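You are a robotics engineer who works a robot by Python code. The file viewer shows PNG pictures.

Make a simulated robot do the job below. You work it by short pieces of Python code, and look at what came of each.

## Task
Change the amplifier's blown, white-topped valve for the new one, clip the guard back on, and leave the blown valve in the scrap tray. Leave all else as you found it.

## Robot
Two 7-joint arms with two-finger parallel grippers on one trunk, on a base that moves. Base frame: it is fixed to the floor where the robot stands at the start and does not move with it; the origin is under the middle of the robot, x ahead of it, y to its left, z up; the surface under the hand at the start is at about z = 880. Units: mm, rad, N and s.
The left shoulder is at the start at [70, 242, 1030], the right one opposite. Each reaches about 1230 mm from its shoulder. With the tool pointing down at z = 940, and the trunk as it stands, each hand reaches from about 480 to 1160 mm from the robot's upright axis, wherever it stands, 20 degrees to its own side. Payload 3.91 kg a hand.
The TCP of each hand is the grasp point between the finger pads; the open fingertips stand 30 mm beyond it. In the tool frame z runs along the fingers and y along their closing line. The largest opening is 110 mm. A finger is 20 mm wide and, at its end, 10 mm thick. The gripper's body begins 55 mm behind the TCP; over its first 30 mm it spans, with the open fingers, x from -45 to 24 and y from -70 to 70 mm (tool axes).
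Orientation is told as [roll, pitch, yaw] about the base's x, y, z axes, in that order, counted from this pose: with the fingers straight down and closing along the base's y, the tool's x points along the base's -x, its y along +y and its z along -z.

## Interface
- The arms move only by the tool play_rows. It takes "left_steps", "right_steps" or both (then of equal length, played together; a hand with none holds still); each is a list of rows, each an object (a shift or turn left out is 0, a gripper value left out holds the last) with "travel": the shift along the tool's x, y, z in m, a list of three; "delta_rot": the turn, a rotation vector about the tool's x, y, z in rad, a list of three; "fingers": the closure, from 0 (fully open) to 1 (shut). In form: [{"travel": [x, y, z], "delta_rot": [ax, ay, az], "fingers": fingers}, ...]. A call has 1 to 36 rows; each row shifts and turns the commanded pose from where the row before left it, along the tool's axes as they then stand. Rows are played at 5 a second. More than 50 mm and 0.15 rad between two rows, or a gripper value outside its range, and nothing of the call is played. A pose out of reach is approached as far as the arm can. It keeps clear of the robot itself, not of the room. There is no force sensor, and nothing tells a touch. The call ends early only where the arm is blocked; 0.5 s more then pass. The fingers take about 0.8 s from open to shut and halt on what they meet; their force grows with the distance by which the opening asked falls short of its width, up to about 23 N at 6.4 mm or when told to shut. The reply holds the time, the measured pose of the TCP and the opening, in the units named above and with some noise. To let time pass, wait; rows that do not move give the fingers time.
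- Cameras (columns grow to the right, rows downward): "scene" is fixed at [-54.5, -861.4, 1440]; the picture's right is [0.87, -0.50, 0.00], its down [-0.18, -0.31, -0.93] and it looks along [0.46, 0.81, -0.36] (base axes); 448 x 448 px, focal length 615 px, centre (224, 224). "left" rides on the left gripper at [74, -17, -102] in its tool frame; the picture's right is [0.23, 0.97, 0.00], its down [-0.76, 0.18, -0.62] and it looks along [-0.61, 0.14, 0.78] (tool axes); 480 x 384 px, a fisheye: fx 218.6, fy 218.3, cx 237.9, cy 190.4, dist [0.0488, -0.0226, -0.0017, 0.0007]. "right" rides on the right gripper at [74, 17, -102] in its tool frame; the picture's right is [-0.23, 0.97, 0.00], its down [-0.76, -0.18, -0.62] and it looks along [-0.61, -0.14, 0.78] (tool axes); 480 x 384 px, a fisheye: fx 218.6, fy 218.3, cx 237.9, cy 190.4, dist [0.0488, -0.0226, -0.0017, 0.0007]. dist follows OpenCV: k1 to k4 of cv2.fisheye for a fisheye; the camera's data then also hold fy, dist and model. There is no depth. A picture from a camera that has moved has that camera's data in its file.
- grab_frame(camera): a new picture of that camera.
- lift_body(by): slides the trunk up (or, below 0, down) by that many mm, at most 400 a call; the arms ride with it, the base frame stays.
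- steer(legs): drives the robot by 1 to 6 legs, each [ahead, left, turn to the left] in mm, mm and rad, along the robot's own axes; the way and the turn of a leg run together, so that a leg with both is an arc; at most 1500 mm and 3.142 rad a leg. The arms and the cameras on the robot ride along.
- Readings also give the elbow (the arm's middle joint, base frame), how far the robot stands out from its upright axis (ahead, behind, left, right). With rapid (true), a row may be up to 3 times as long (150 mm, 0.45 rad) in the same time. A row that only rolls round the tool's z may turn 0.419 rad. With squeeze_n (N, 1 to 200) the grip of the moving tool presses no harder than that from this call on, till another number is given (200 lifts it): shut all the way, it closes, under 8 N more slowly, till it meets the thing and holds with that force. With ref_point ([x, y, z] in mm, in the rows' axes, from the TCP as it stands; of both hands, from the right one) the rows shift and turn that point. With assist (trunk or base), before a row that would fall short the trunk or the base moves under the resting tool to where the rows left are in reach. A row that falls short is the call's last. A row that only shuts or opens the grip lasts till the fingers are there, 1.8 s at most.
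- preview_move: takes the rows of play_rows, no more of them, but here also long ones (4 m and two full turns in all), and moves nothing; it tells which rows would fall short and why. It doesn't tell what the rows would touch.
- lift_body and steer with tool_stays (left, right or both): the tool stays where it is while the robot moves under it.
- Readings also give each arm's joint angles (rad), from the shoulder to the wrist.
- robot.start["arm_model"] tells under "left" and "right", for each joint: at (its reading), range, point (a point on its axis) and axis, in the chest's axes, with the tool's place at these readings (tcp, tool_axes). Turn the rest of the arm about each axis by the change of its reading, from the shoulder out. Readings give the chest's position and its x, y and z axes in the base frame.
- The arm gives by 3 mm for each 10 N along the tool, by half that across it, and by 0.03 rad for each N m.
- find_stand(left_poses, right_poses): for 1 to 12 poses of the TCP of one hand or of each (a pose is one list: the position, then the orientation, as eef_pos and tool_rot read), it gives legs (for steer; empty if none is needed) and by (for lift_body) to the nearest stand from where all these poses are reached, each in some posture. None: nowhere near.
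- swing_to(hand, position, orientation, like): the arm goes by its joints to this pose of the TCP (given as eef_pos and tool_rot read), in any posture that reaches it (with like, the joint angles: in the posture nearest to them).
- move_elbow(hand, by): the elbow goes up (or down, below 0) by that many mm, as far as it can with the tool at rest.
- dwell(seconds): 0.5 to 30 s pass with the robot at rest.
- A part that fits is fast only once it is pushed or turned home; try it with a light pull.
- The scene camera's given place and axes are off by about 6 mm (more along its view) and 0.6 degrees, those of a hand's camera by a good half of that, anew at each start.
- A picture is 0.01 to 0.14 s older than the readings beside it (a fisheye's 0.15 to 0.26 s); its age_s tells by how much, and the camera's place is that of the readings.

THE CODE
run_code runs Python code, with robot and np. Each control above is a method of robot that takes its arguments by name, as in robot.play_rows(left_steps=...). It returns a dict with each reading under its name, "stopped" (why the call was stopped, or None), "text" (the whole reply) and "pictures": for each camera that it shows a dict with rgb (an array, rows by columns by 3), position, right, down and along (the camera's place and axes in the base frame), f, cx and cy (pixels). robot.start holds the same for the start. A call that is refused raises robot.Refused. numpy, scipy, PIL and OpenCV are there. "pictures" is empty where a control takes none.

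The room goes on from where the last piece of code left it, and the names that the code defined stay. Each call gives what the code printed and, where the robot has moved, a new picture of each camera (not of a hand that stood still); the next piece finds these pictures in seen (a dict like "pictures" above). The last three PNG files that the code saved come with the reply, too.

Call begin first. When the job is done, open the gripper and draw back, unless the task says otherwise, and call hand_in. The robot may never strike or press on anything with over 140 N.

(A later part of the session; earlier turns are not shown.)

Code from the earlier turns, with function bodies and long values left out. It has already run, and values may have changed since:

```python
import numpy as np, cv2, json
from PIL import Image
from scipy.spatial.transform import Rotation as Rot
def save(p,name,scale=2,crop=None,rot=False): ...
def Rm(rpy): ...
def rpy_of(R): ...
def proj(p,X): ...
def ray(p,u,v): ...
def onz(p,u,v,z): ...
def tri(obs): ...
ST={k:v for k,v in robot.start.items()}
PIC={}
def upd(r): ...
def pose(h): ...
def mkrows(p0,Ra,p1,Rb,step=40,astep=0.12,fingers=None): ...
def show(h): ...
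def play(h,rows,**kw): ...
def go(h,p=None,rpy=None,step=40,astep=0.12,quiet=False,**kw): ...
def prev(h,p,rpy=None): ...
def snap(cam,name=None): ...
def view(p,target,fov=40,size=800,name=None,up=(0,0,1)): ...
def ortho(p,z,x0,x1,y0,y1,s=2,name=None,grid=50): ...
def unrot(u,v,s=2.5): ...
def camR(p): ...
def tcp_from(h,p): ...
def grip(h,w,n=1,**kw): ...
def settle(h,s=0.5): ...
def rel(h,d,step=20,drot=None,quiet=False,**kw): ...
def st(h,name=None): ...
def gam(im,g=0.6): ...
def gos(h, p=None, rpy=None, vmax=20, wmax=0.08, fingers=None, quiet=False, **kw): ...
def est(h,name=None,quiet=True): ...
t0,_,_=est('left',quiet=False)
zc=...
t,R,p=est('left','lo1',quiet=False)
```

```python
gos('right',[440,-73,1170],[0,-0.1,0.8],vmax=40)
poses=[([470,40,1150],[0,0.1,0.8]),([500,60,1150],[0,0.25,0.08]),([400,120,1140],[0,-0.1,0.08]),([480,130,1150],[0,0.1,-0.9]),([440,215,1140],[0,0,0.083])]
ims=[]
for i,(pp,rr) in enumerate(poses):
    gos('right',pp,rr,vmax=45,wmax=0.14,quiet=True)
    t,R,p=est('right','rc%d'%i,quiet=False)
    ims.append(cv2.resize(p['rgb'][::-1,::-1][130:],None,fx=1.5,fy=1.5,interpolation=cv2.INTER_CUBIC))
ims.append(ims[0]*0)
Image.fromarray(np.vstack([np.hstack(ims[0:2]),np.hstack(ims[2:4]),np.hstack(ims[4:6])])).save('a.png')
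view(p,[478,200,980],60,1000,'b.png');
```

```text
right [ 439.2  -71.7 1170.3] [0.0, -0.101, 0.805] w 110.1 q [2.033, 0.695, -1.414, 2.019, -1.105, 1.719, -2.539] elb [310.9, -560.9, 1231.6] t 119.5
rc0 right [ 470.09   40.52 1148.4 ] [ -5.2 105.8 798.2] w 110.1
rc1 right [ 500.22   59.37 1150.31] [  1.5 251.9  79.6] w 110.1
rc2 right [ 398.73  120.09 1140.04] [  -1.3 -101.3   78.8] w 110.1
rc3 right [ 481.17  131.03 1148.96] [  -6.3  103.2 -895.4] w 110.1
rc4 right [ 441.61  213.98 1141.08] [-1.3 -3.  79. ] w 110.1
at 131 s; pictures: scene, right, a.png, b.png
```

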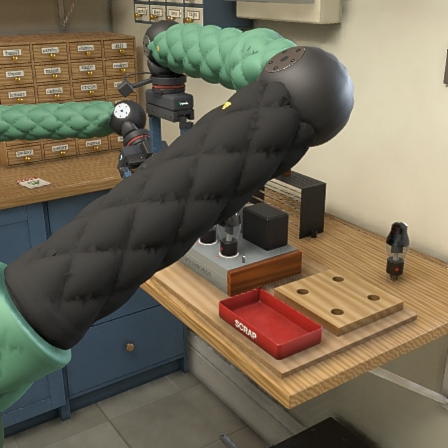

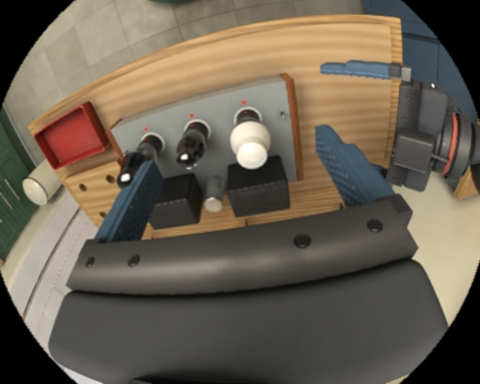

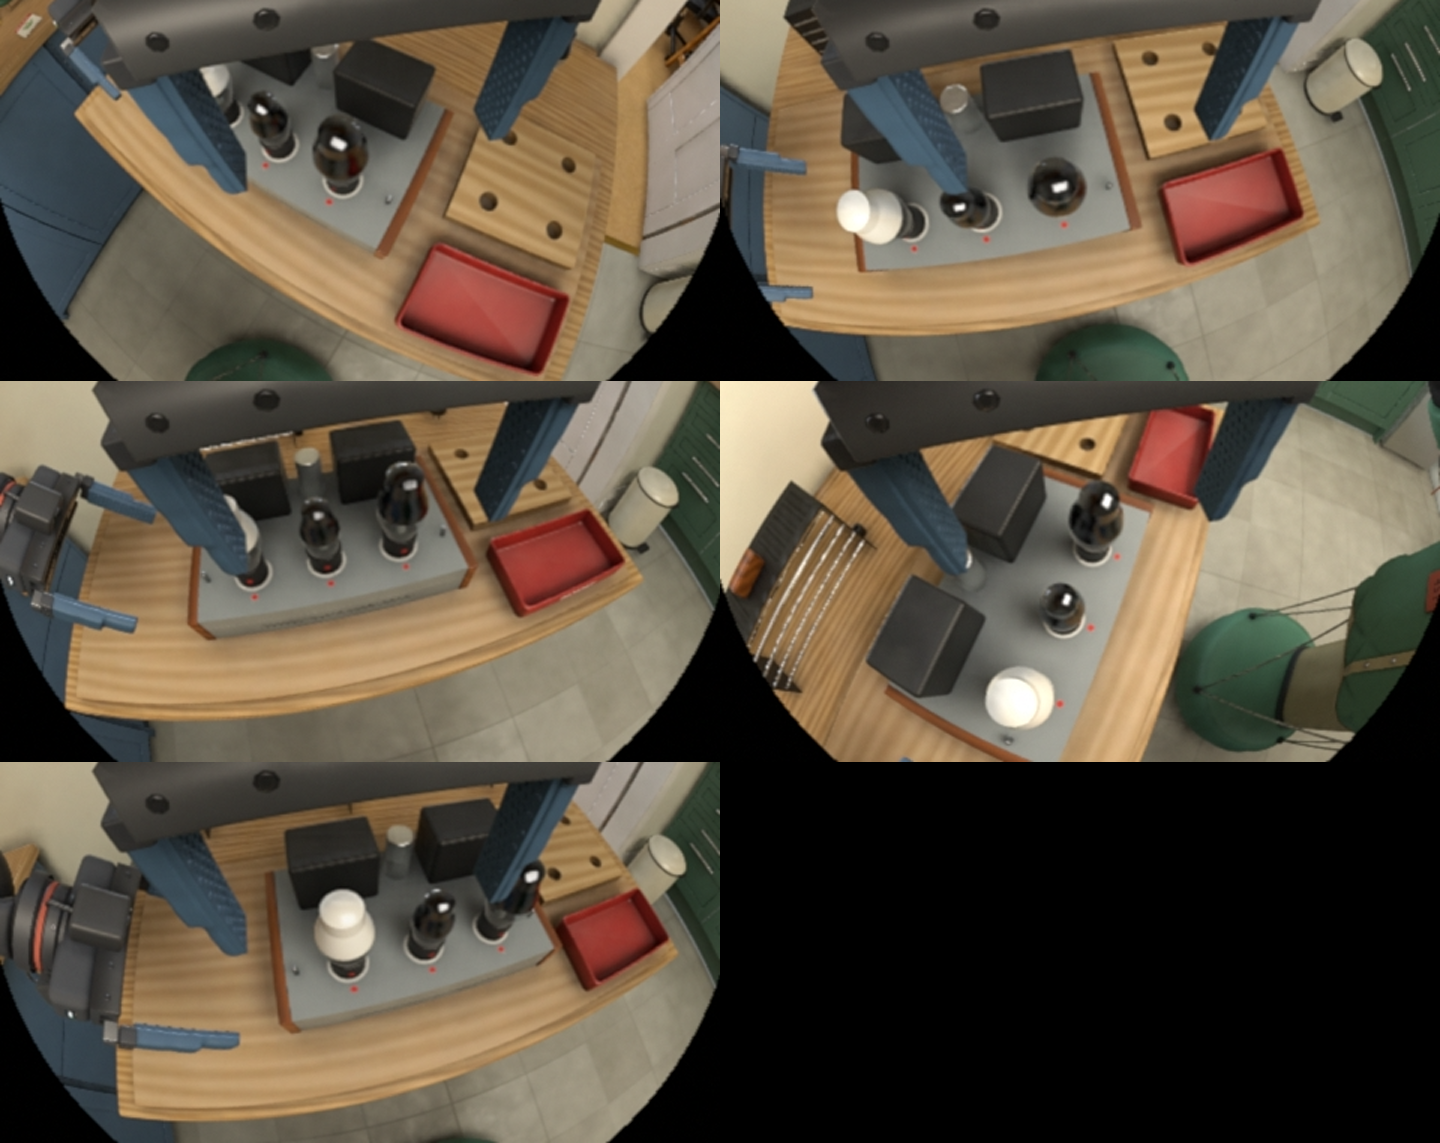

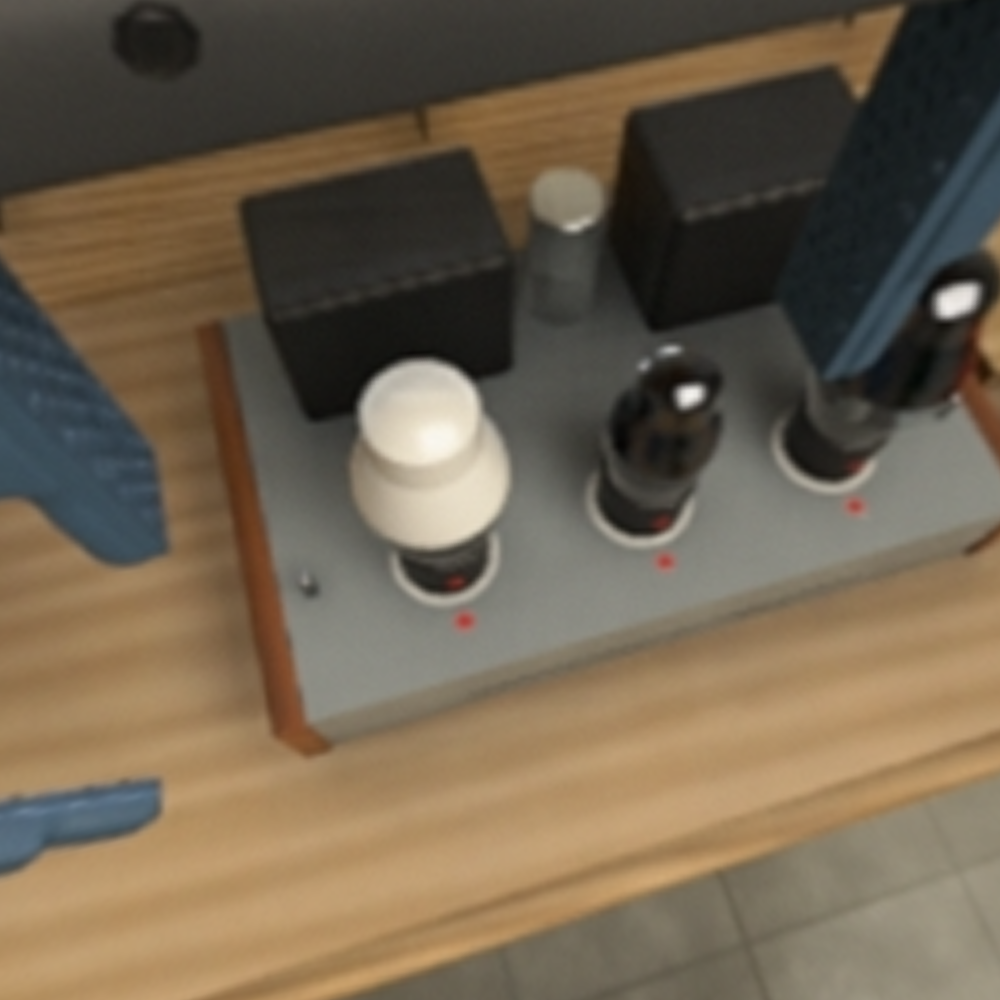

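```python
from scipy.optimize import least_squares
def redblob(p,uv,r=6):
    u,v=int(round(uv[0])),int(round(uv[1]))
    if u<r or v<r or u>479-r or v>383-r: return None
    im=p['rgb'][v-r:v+r+1,u-r:u+r+1].astype(float)
    s=im[...,0]-(im[...,1]+im[...,2])/2
    j,i=np.unravel_index(np.argmax(s),s.shape)
    bg=np.median(s); 
    if s.max()-bg<25: return None
    Y,X=np.mgrid[:2*r+1,:2*r+1]
    w=np.clip(s-bg-0.25*(s.max()-bg),0,None)*(np.hypot(X-i,Y-j)<4.5)
    return np.array([u-r+(w*X).sum()/w.sum(),v-r+(w*Y).sum()/w.sum()])
def darkblob(p,uv,r=11):
    u,v=int(round(uv[0])),int(round(uv[1]))
    if u<r or v<r or u>479-r or v>383-r: return None
    im=p['rgb'][v-r:v+r+1,u-r:u+r+1].astype(float); s=im[...,0]
    bg=np.percentile(s,70); lo=s.min()
    m=(s<(bg*0.72)).astype(np.uint8); n,lab=cv2.connectedComponents(m)
    if n!=2 or m[0].any() or m[-1].any() or m[:,0].any() or m[:,-1].any(): return None
    w=np.clip((bg*0.85-s)/(bg*0.25),0,1)*cv2.dilate(m,np.ones((3,3),np.uint8))
    Y,X=np.mgrid[:2*r+1,:2*r+1]
    return np.array([u-r+(w*X).sum()/w.sum(),v-r+(w*Y).sum()/w.sum()])
def mos(u,v,cell): # mosaic coords -> raw
    cx,cy=cell%2*720,cell//2*381
    return (479-((u-cx+.5)/1.5-.5),383-((v-cy+.5)/1.5-.5+130))
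man={0:{'dM':(265,166),'dR':(329,201),'h0':(488,201),'h1':(554,230),'h3':(568,164)},
1:{'dL':(914,248),'dM':(986,239),'dR':(1064,225),'h0':(1172,122),'h2':(1150,58)},
2:{'dL':(254,597),'dM':(330,583),'dR':(406,566),'h2':(461,454)},
3:{'dL':(1060,703),'dM':(1090,628),'dR':(1117,557),'h0':(1087,444)},
4:{'dL':(354,989),'dM':(432,969),'dR':(501,949),'h0':(555,874),'h1':(595,861)}}
OBS=[]
for c,d in man.items():
    p=PIC['rc%d'%c]
    for k,uv in d.items():
        g=mos(*uv,c); b=redblob(p,g,4) if k[0]=='d' else darkblob(p,g,9)
        if b is None: print('miss',c,k); continue
        OBS.append(('right','rc%d'%c,k,b))
pts={}
for k in set(o[2] for o in OBS):
    oo=[(PIC[o[1]],*o[3]) for o in OBS if o[2]==k]
    if len(oo)>1: X,res=tri(oo); pts[k]=X; print(k,X,res)
```

```text
miss 4 h0
h0 [566.83 -78.06 896.64] [array([ 1. , -1.7]), array([0.7, 0.2]), array([0.8, 1.3])]
h1 [ 571.66 -167.28  907.09] [array([ 0.4, -1.2]), array([0.4, 0.9])]
dL [449.8  222.34 945.42] [array([-0.3, -0.4]), array([0.8, 0.7]), array([-1.5,  2.6]), array([ 2.4, -0.4])]
dM [457.3  146.51 942.72] [array([ 1.8, -1.1]), array([-0.5,  0.4]), array([0.1, 0.7]), array([-0.4,  2.8]), array([ 2.6, -0.3])]
dR [463.65  70.36 942.17] [array([ 1.7, -1.4]), array([-0.1,  0.2]), array([-0.3,  0.7]), array([-0.2,  2.6]), array([ 2.4, -0.4])]
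h2 [661.49 -72.06 894.01] [array([-0.1, -0. ]), array([0.1, 0. ])]
at 131 s; pictures: none, as the robot has not moved
```

```python
def corr(p,x,dx=None):
    R=camR(p); pos=p['position']+R@x[:3]; R=R@Rot.from_rotvec(x[3:6]).as_matrix()
    if dx is not None:
        pos=pos+dx[:3]; R=Rot.from_rotvec(dx[3:6]).as_matrix()@R
    q=dict(p); q['position']=pos; q['right'],q['down'],q['along']=R.T; return q
# add more observations automatically
def addobs(h,name,keys):
    p=PIC[name]
    for k in keys:
        g=proj(p,pts[k])[0]
        b=redblob(p,g,6) if k[0]=='d' else darkblob(p,g,12)
        if b is not None: OBS.append((h,name,k,b)); print(name,k,np.round(b-g,1))
pts['h3']=np.array([668,-170,897.])
addobs('right','r_clip0',['dR','h0','h1'])
addobs('left','l3',['dL','dM','dR','h0','h1','h3'])
addobs('left','l4',['dL','dM','h0','h1','h3'])
addobs('left','l5',['h0','h1','h3'])
addobs('left','lo1',['dL','dM'])
addobs('left','l8',['h2'])
addobs('left','l9',['h2'])
```

```text
r_clip0 dR [-2.   3.8]
r_clip0 h1 [0.9 3.3]
l3 dL [2.2 0.7]
l3 dM [3.1 1. ]
l3 dR [3.7 1.2]
l4 dL [3.  0.3]
l4 dM [4.4 1.8]
l4 h3 [5.8 3.5]
l5 h0 [3.6 0.9]
l5 h1 [4.7 0.7]
l5 h3 [5.9 0.7]
lo1 dL [ 6.  -1.7]
lo1 dM [5.6 0.2]
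at 131 s; pictures: none, as the robot has not moved
```

```python
def BA(OBS,pts,verbose=True):
    names=sorted(set(o[1] for o in OBS)); keys=sorted(set(o[2] for o in OBS))
    x0=np.r_[np.zeros(12),np.zeros(6*len(names)),np.concatenate([pts[k] for k in keys])]
    def f(x):
        m={'left':x[:6],'right':x[6:12]}; r=[]
        X={k:x[12+6*len(names)+3*i:][:3] for i,k in enumerate(keys)}
        cams={}
        for h,n,k,uv in OBS:
            if n not in cams: i=names.index(n); cams[n]=corr(PIC[n],m[h],x[12+6*i:18+6*i])
            r+=list((proj(cams[n],X[k])[0]-uv)/0.3)
        for h in m: r+=list(m[h][:3]/3)+list(m[h][3:]/0.006)
        for i in range(len(names)): r+=list(x[12+6*i:15+6*i]/0.6)+list(x[15+6*i:18+6*i]/0.0015)
        return np.array(r)
    sc=np.r_[np.tile([1,1,1,.003,.003,.003],2+len(names)),np.ones(3*len(keys))]
    s=least_squares(f,x0,x_scale=sc,loss='soft_l1',f_scale=2)
    x=s.x; C=np.linalg.inv(s.jac.T@s.jac); sd=np.sqrt(np.diag(C))
    M={'left':x[:6],'right':x[6:12]}
    X={k:x[12+6*len(names)+3*i:][:3] for i,k in enumerate(keys)}
    if verbose:
        for j,h in enumerate(M): print(h,M[h][:3],M[h][3:]*1000,'sd',sd[6*j:6*j+3],sd[6*j+3:6*j+6]*1000)
        for i,k in enumerate(keys): print(k,X[k],sd[12+6*len(names)+3*i:][:3])
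        r=s.fun[:2*len(OBS)].reshape(-1,2)*0.3; print('rms',r.std(),'max',[(OBS[i][1],OBS[i][2],r[i]) for i in np.argsort(-np.abs(r).max(1))[:4]])
    return M,X
MC,X=BA(OBS,pts)
```

```text
left [-2.17  1.88  0.86] [-0.82 -5.74 -2.5 ] sd [1.33 1.96 1.9 ] [4.   3.63 3.6 ]
right [ 2.77 -0.87  3.94] [-9.76  5.41 -3.92] sd [1.22 1.54 1.65] [4.03 3.5  3.08]
dL [453.75 223.36 945.57] [0.69 0.79 1.45]
dM [460.83 148.82 945.2 ] [0.59 0.65 1.42]
dR [467.44  73.97 944.82] [0.58 0.66 1.49]
h0 [567.01 -68.84 907.78] [1.11 1.24 2.61]
h1 [ 574.94 -158.08  908.3 ] [1.31 1.22 1.95]
h2 [658.99 -62.04 905.54] [2.42 1.85 3.62]
h3 [ 663.7  -149.97  909.12] [1.75 1.81 2.36]
rms 0.15303004207306928 max [('lo1', 'dM', array([-0.75, -0.17])), ('lo1', 'dL', array([0.55, 0.17])), ('rc2', 'dR', array([-0.3 ,  0.07])), ('rc3', 'dL', array([-0.3 , -0.11]))]
at 131 s; pictures: none, as the robot has not moved
```

```python
def C(h,p): return corr(PIC[p] if isinstance(p,str) else p,MC[h])
def circ(c,r,R=np.eye(3),n=60):
    a=np.linspace(0,2*np.pi,n); return np.array(c)+np.c_[r*np.cos(a),r*np.sin(a),0*a]@R.T
def draw(q,curves,col=(0,255,255),im=None):
    im=q['rgb'].copy() if im is None else im
    for c in curves:
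        uv=proj(q,c)
        if len(uv)==1: cv2.drawMarker(im,tuple(int(round(a)) for a in uv[0]),col,cv2.MARKER_CROSS,10,1)
        else: cv2.polylines(im,[np.round(uv*16).astype(np.int32)],False,col,1,cv2.LINE_AA,4)
    return im
def plane(p,o,ex,ey,x0,x1,y0,y1,s=6,grid=10):
    # picture resampled on a plane: o + a*ex + b*ey ; a to the right, b up
    A,B=np.meshgrid(x0+np.arange(int((x1-x0)*s))/s,y1-np.arange(int((y1-y0)*s))/s)
    Xs=np.array(o,float)+A[...,None]*np.array(ex)+B[...,None]*np.array(ey)
    uv=proj(p,Xs.reshape(-1,3)).reshape(*A.shape,2).astype(np.float32)
    im=cv2.remap(p['rgb'],uv[...,0],uv[...,1],cv2.INTER_CUBIC)
    if grid:
        im=gam(im,0.75)
        for a in np.arange(np.ceil(x0/grid)*grid,x1,grid):
            u=int(round((a-x0)*s)); cv2.putText(im,str(int(a)),(u-8,12),0,0.4,(0,255,255),1)
            for b in np.arange(np.ceil(y0/grid)*grid,y1,grid):
                cv2.drawMarker(im,(u,int(round((y1-b)*s))),(0,255,255),cv2.MARKER_CROSS,5,1)
        for b in np.arange(np.ceil(y0/grid)*grid,y1,grid): cv2.putText(im,str(int(b)),(2,int(round((y1-b)*s))+4),0,0.4,(0,255,255),1)
    return im
AY=0.088; eu=np.array([np.cos(AY),np.sin(AY),0]); ev=np.array([-np.sin(AY),np.cos(AY),0]); ez=np.array([0,0,1.])
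SOCK=np.array([481.3,225.9,945.5])
Image.fromarray(plane(C('left','lo1'),SOCK,-eu,ez,-50,50,-20,120,7)).save('a.png')
ims=[]
for n in ['rc4','rc1','rc3']:
    q=view(C('right',n),SOCK+[0,0,40],30,500)
    ims.append(draw(q,[circ(SOCK+[0,0,2],19.5),circ(SOCK+[0,0,57],23),circ(SOCK+[0,0,98],15.3)]))
Image.fromarray(np.hstack(ims)).save('b.png')
```

```text
at 131 s; pictures: a.png, b.png
```

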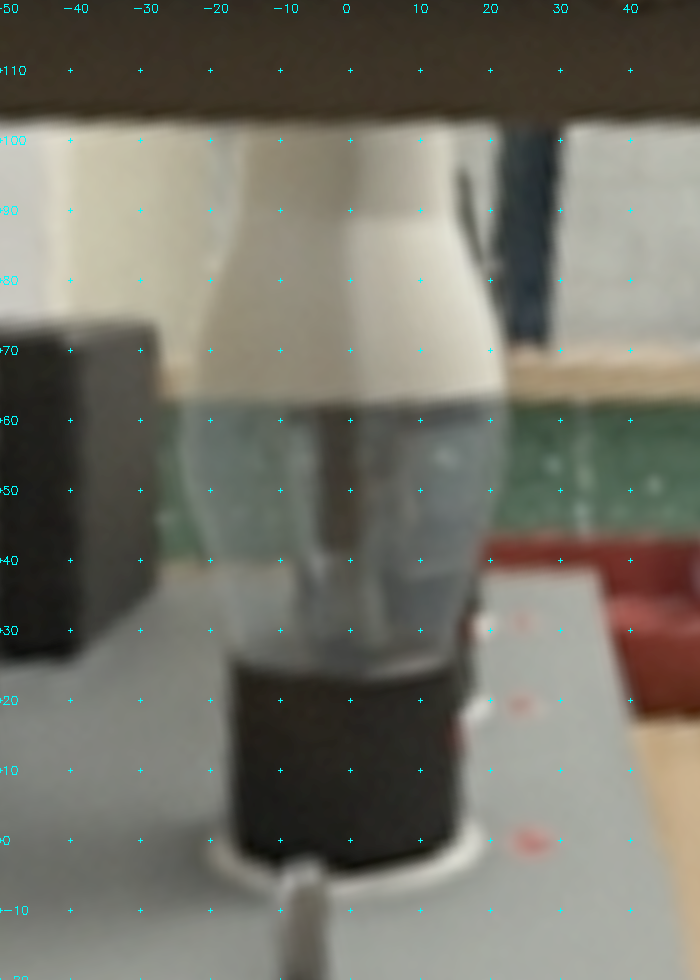

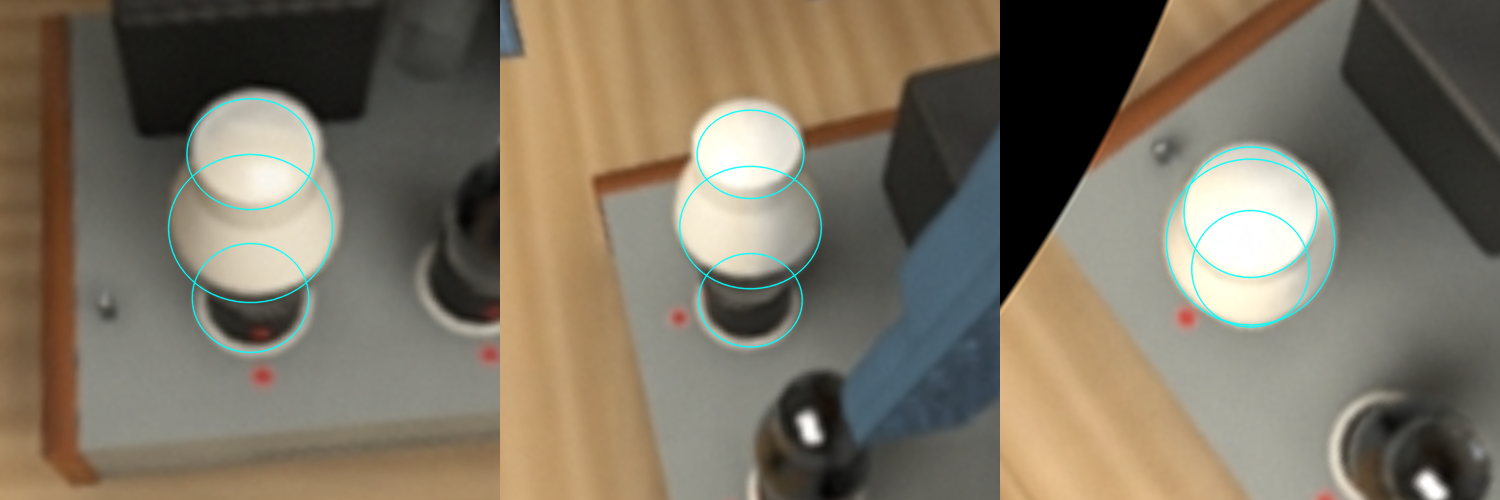

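```python
SOCK=np.array([481.5,225.2,945.5])
def goto(h,p,rpy,tol=0.7,n=3,vmax=20,wmax=0.08,fingers=None,name=None,quiet=False):
    Rb=rpy if np.shape(rpy)==(3,3) else Rm(rpy)
    gos(h,p,Rb,vmax=vmax,wmax=wmax,fingers=fingers,quiet=True)
    for i in range(n):
        t,R,pic=est(h,name)
        d=np.array(p)-t; rv=Rot.from_matrix(R.T@Rb).as_rotvec()
        if (np.linalg.norm(d)<tol and np.linalg.norm(rv)<0.004) or i==n-1 or np.linalg.norm(d)>12: break
        row={'travel':[float(a) for a in R.T@d/1000*0.8],'delta_rot':[float(a) for a in rv*0.8]}
        if fingers is not None: row['fingers']=fingers
        play(h,[row])
    if not quiet: print(name or '',h,t,np.round(rpy_of(R)*1000,1),'w',pic['w'],'q',ST[h+'_joint angles'])
    return t,R,pic
grip('right',62)
t,R,p=goto('right',[SOCK[0],SOCK[1],1095],[0,0,AY],name='v_above')
view(C('right',p),SOCK+[0,0,70],60,800,'a.png')
t2,R2,pl=est('left','lo2',quiet=False)
Image.fromarray(plane(C('left',pl),SOCK,-eu,ez,-50,50,-20,120,6)).save('b.png')
```

```text
v_above right [ 480.76  225.59 1096.42] [ 3.1 -1.2 89.5] w 62.0 q [2.082, 0.133, -1.642, 1.641, -1.075, 1.529, -1.747]
lo2 left [ 467.25  344.21 1014.41] [    5.1  -846.5 -1494.8] w 109.9
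at 137 s; pictures: scene, right, a.png, b.png
```

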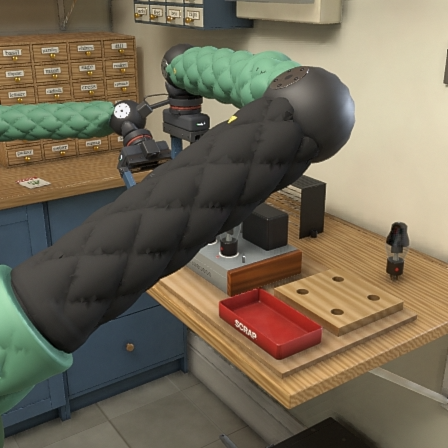

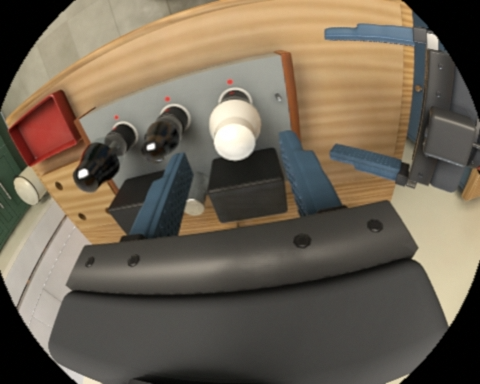

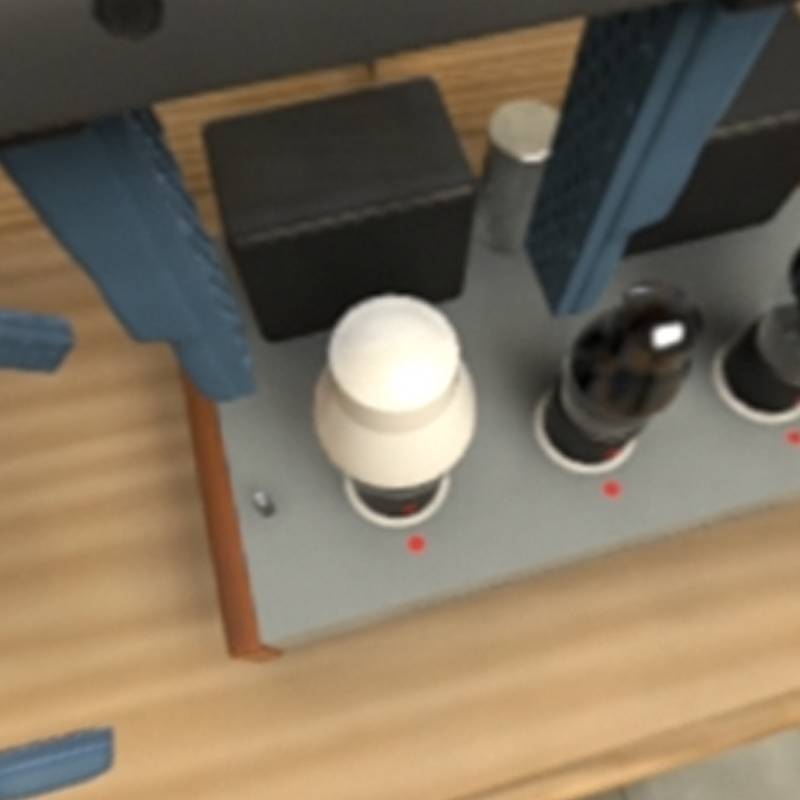

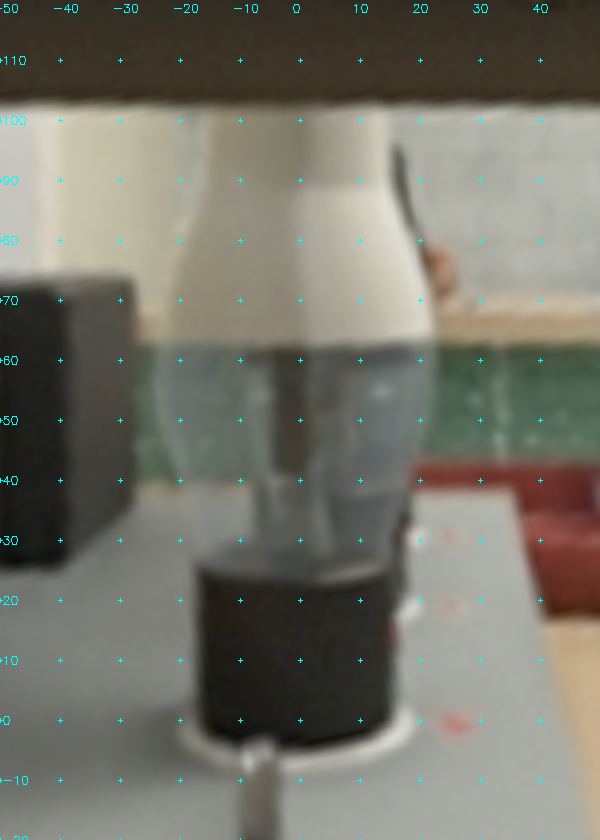

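```python
gos('left',[452,335,1015],[0,-0.95,-1.40])
t,R,p=goto('right',[SOCK[0],SOCK[1],1045],[0,0,AY],vmax=15,n=2)
t,R,p=goto('right',[SOCK[0],SOCK[1],1011],[0,0,AY],vmax=10,name='v_around')
view(C('right',p),SOCK+[0,0,50],60,800,'a.png')
t2,R2,pl=est('left','lo3',quiet=False)
Image.fromarray(np.hstack([plane(C('left',pl),SOCK,-eu,ez,-50,50,-20,130,6),plane(C('left',pl),SOCK+ev*43,-eu,ez,-50,50,-20,130,6)])).save('b.png')
```

```text
left [ 452.   334.2 1015. ] [-0.008, -0.951, -1.397] w 109.9 q [-0.869, 1.712, 1.037, 2.149, 2.429, -0.967, -0.904] elb [16.5, 774.9, 1081.8] t 138.2
 right [ 481.56  225.57 1044.75] [ 0.6  0.5 79.8] w 62.0 q [2.039, 0.133, -1.681, 1.681, -1.121, 1.477, -1.717]
v_around right [ 483.16  225.51 1011.27] [-0.   2.1 89.1] w 62.0 q [2.004, 0.131, -1.702, 1.702, -1.159, 1.449, -1.71]
lo3 left [ 451.92  334.78 1015.9 ] [   -6.8  -950.5 -1400.6] w 109.9
at 146 s; pictures: scene, right, left, a.png, b.png
```

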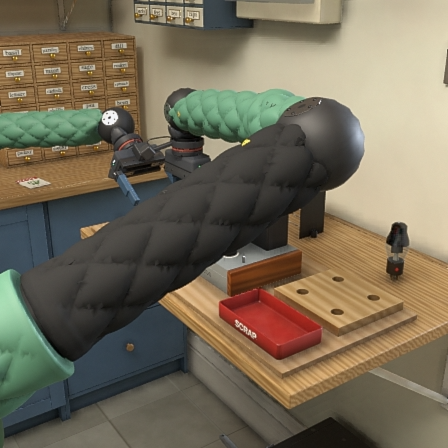

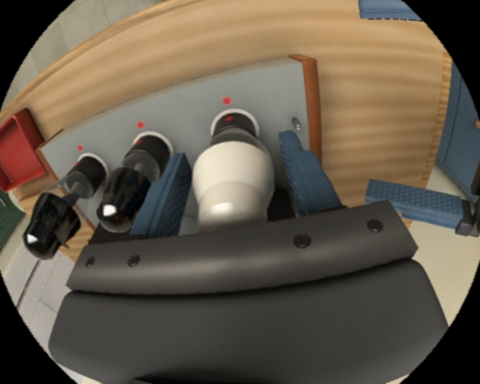

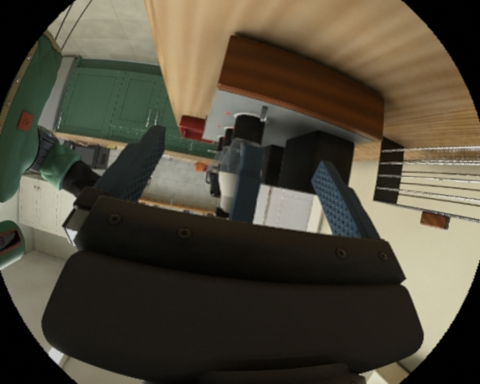

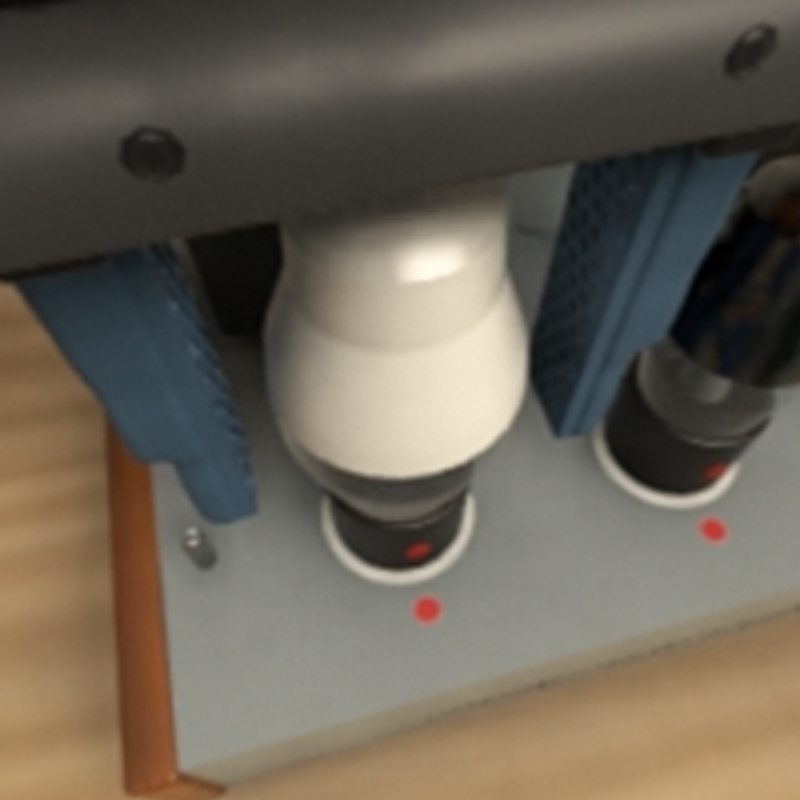

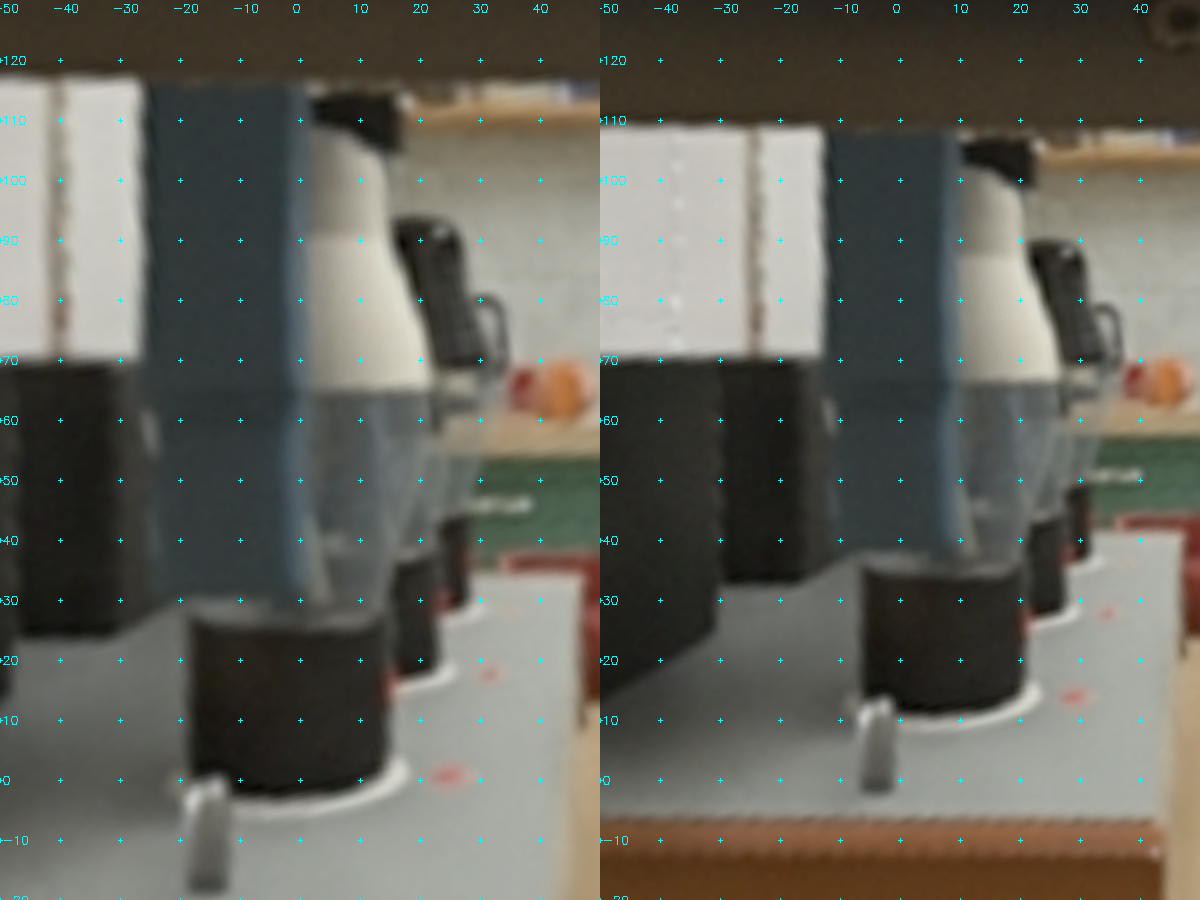

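```python
def avg(h,n=4,name=None):
    ps=[snap(h) for i in range(n)]
    p=dict(ps[-1]); p['rgb']=np.clip(np.mean([q['rgb'].astype(float) for q in ps],0)+0.5,0,255).astype(np.uint8)
    p['tcp']=pose(h); p['w']=ST[h+'_gripper_width']
    if name: PIC[name]=p
    return p
def both(name,quiet=False):
    t,R,p=est('right',quiet=True); pr=avg('right',3,'R'+name); pl=avg('left',3,'L'+name); pr['est']=(t,R)
    if not quiet: print(name,t,np.round(rpy_of(R)*1000,1),'w',pr['w'])
    return pr,pl
grip('right',0,squeeze_n=16)
pr,pl=both('old0')
view(C('right',pr),SOCK+[0,0,50],60,800,'a.png')
Image.fromarray(np.hstack([plane(C('left',pl),SOCK,-eu,ez,-50,50,-20,130,6),plane(C('left',pl),SOCK+ev*35,-eu,ez,-50,50,-20,130,6)])).save('b.png')
```

```text
old0 [ 482.36  225.71 1012.23] [ 4.7 -3.2 90.1] w 45.3
at 148 s; pictures: scene, right, a.png, b.png
```

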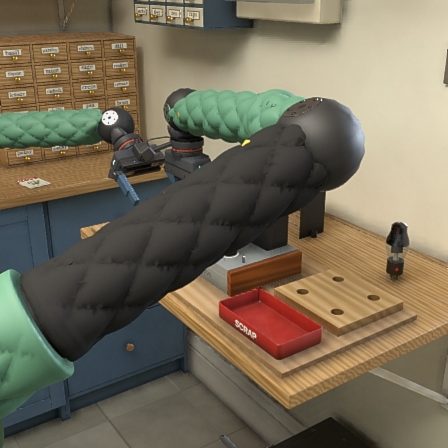

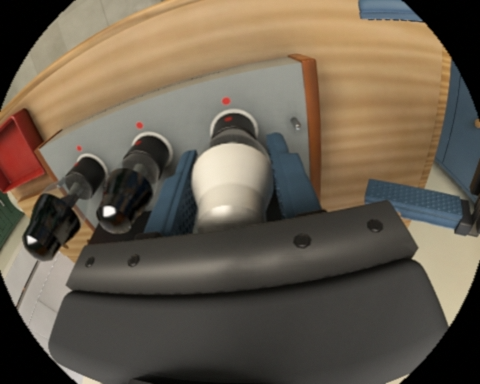

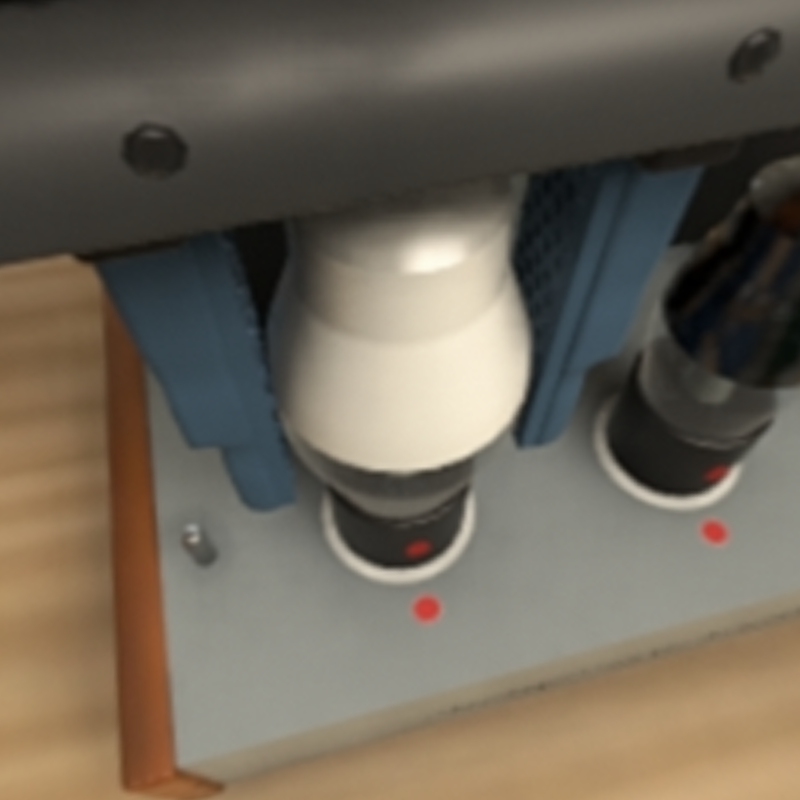

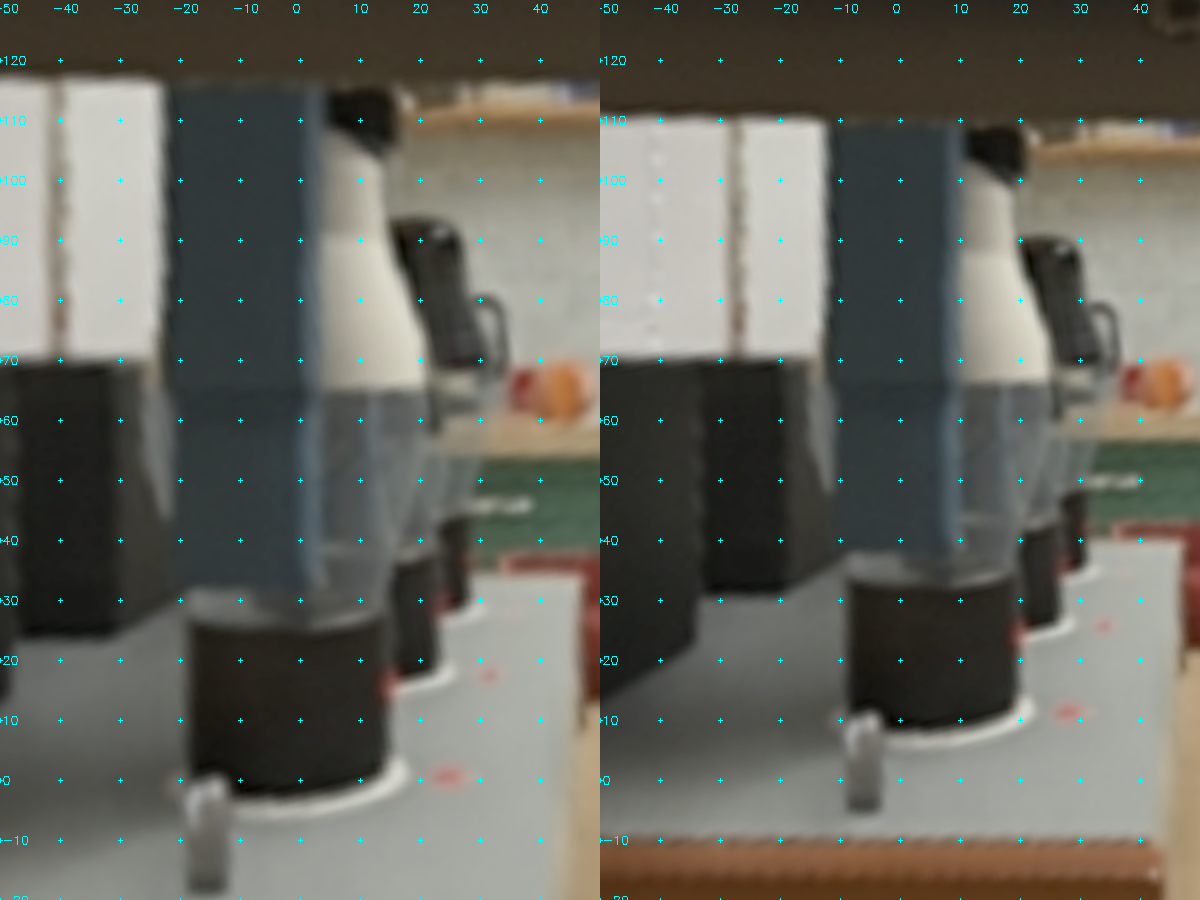

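```python
def strip(names,fn='a.png',z1=70,s=4):
    a=[plane(C('left','L'+n),SOCK,-eu,ez,-35,35,-15,z1,s) for n in names]
    b=[gam(view(C('right','R'+n),PIC['R'+n]['est'][0]+[0,0,-50],32,70*s,up=(eu))['rgb'],0.75) for n in names]
    Image.fromarray(np.vstack([np.hstack(a),np.hstack(b)])).save(fn)
names=['old0']
for i in range(4):
    play('right',[{'travel':[0,0,-0.0015],'fingers':1.0}]*2)
    both('old%d'%(i+1)); names.append('old%d'%(i+1))
    if ST['right_gripper_width']<42: break
strip(names)
```

```text
old1 [ 482.47  225.69 1012.25] [ 5.5 -2.8 90.2] w 45.3
old2 [ 481.88  225.75 1013.45] [ 3.2 -0.8 90.2] w 45.3
old3 [ 482.5   225.35 1019.23] [ 5.8 -2.6 89.9] w 45.3
old4 [ 482.15  225.43 1023.48] [ 1.6 -3.3 89.6] w 45.3
at 153 s; pictures: scene, right, a.png
```

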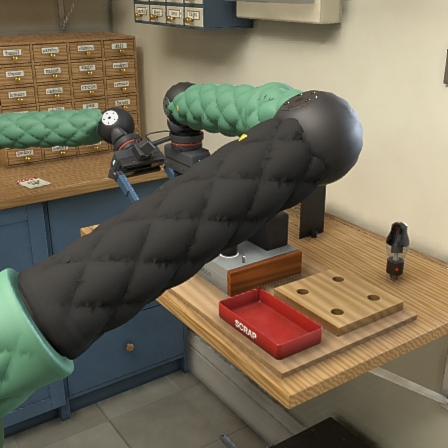

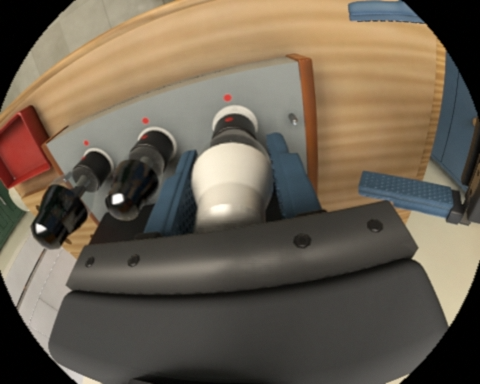

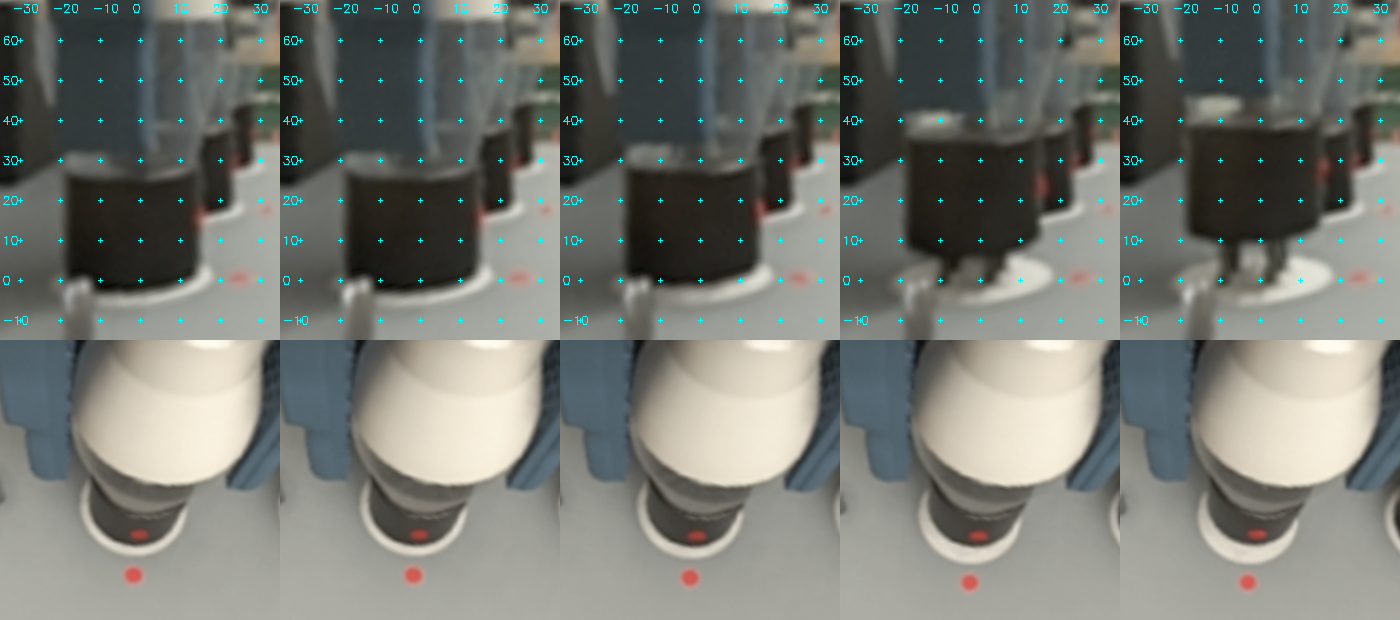

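```python
names=['old4']
for i,d in zip(range(5,9),[3,3,4,10]):
    play('right',[{'travel':[0,0,-d/2000],'fingers':1.0}]*2)
    both('old%d'%i); names.append('old%d'%i)
    if ST['right_gripper_width']<42: break
strip(names)
Image.fromarray(plane(C('left','Lold8'),SOCK,-eu,ez,-35,35,-15,65,12)).save('b.png')
```

```text
old5 [ 482.81  223.52 1025.89] [-0.1 -3.3 90.6] w 45.3
old6 [ 482.48  225.   1028.21] [-0.5 -3.5 90.9] w 45.3
old7 [ 481.28  225.54 1033.33] [ 0.3 -2.7 89.8] w 45.3
old8 [ 481.57  225.53 1043.58] [ 0.3 -2.6 89.7] w 45.3
at 158 s; pictures: scene, right, a.png, b.png
```

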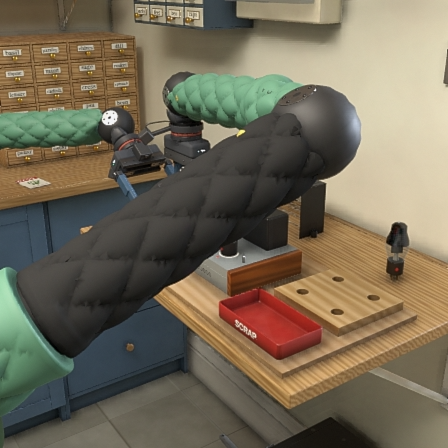

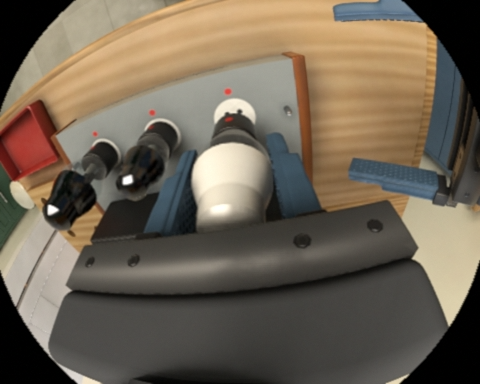

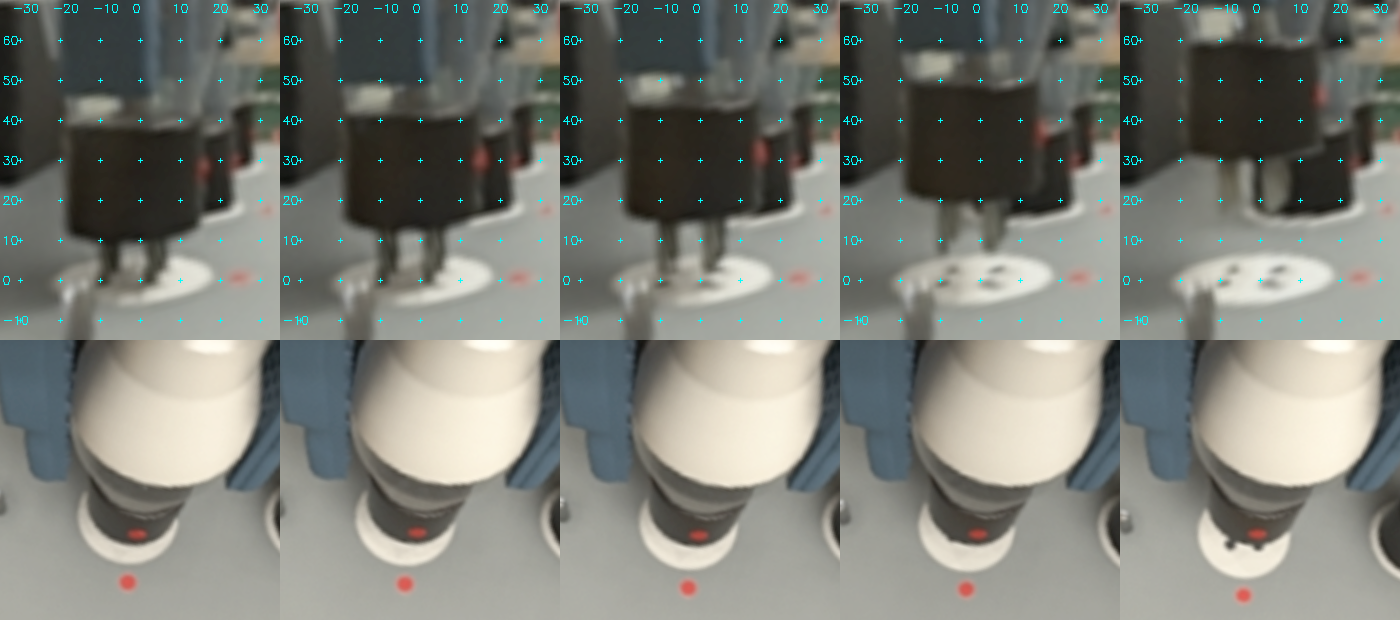

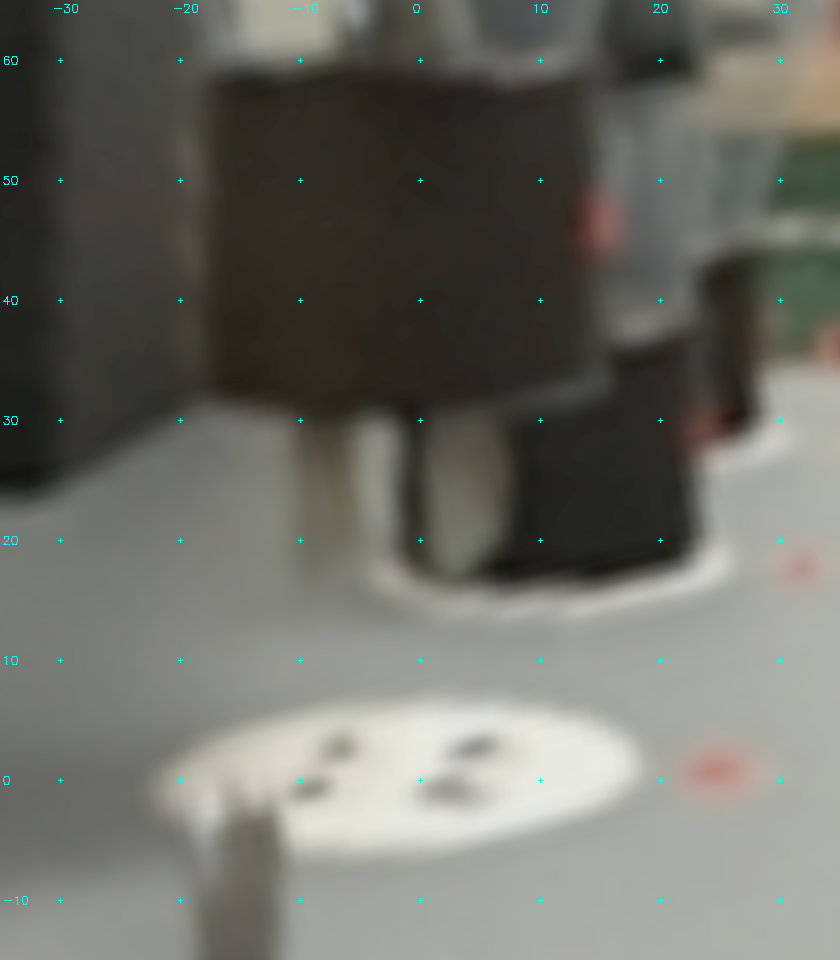

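```python
gos('right',[481.5,225.5,1090],vmax=10,fingers=1.0,quiet=True)
pr,pl=both('old9')
assert ST['right_gripper_width']>42
Image.fromarray(plane(C('right',pr),SOCK+[0,0,0.5],-ev,eu,-35,35,-40,30,12)).save('a.png')
a=ortho(C('right','rc1'),920,360,520,-240,0,3,grid=20);b=ortho(C('right','r_clip0'),920,360,520,-240,0,3,grid=20);c=ortho(C('right','rc0'),920,360,520,-240,0,3,grid=20);d=ortho(C('right','rc2'),920,360,520,-240,0,3,grid=20)
Image.fromarray(np.vstack([np.hstack([a,b]),np.hstack([c,d])])).save('b.png')
```

```text
old9 [ 481.15  225.47 1088.43] [ 0.6 -3.3 90.4] w 45.3
at 160 s; pictures: scene, right, a.png, b.png
```

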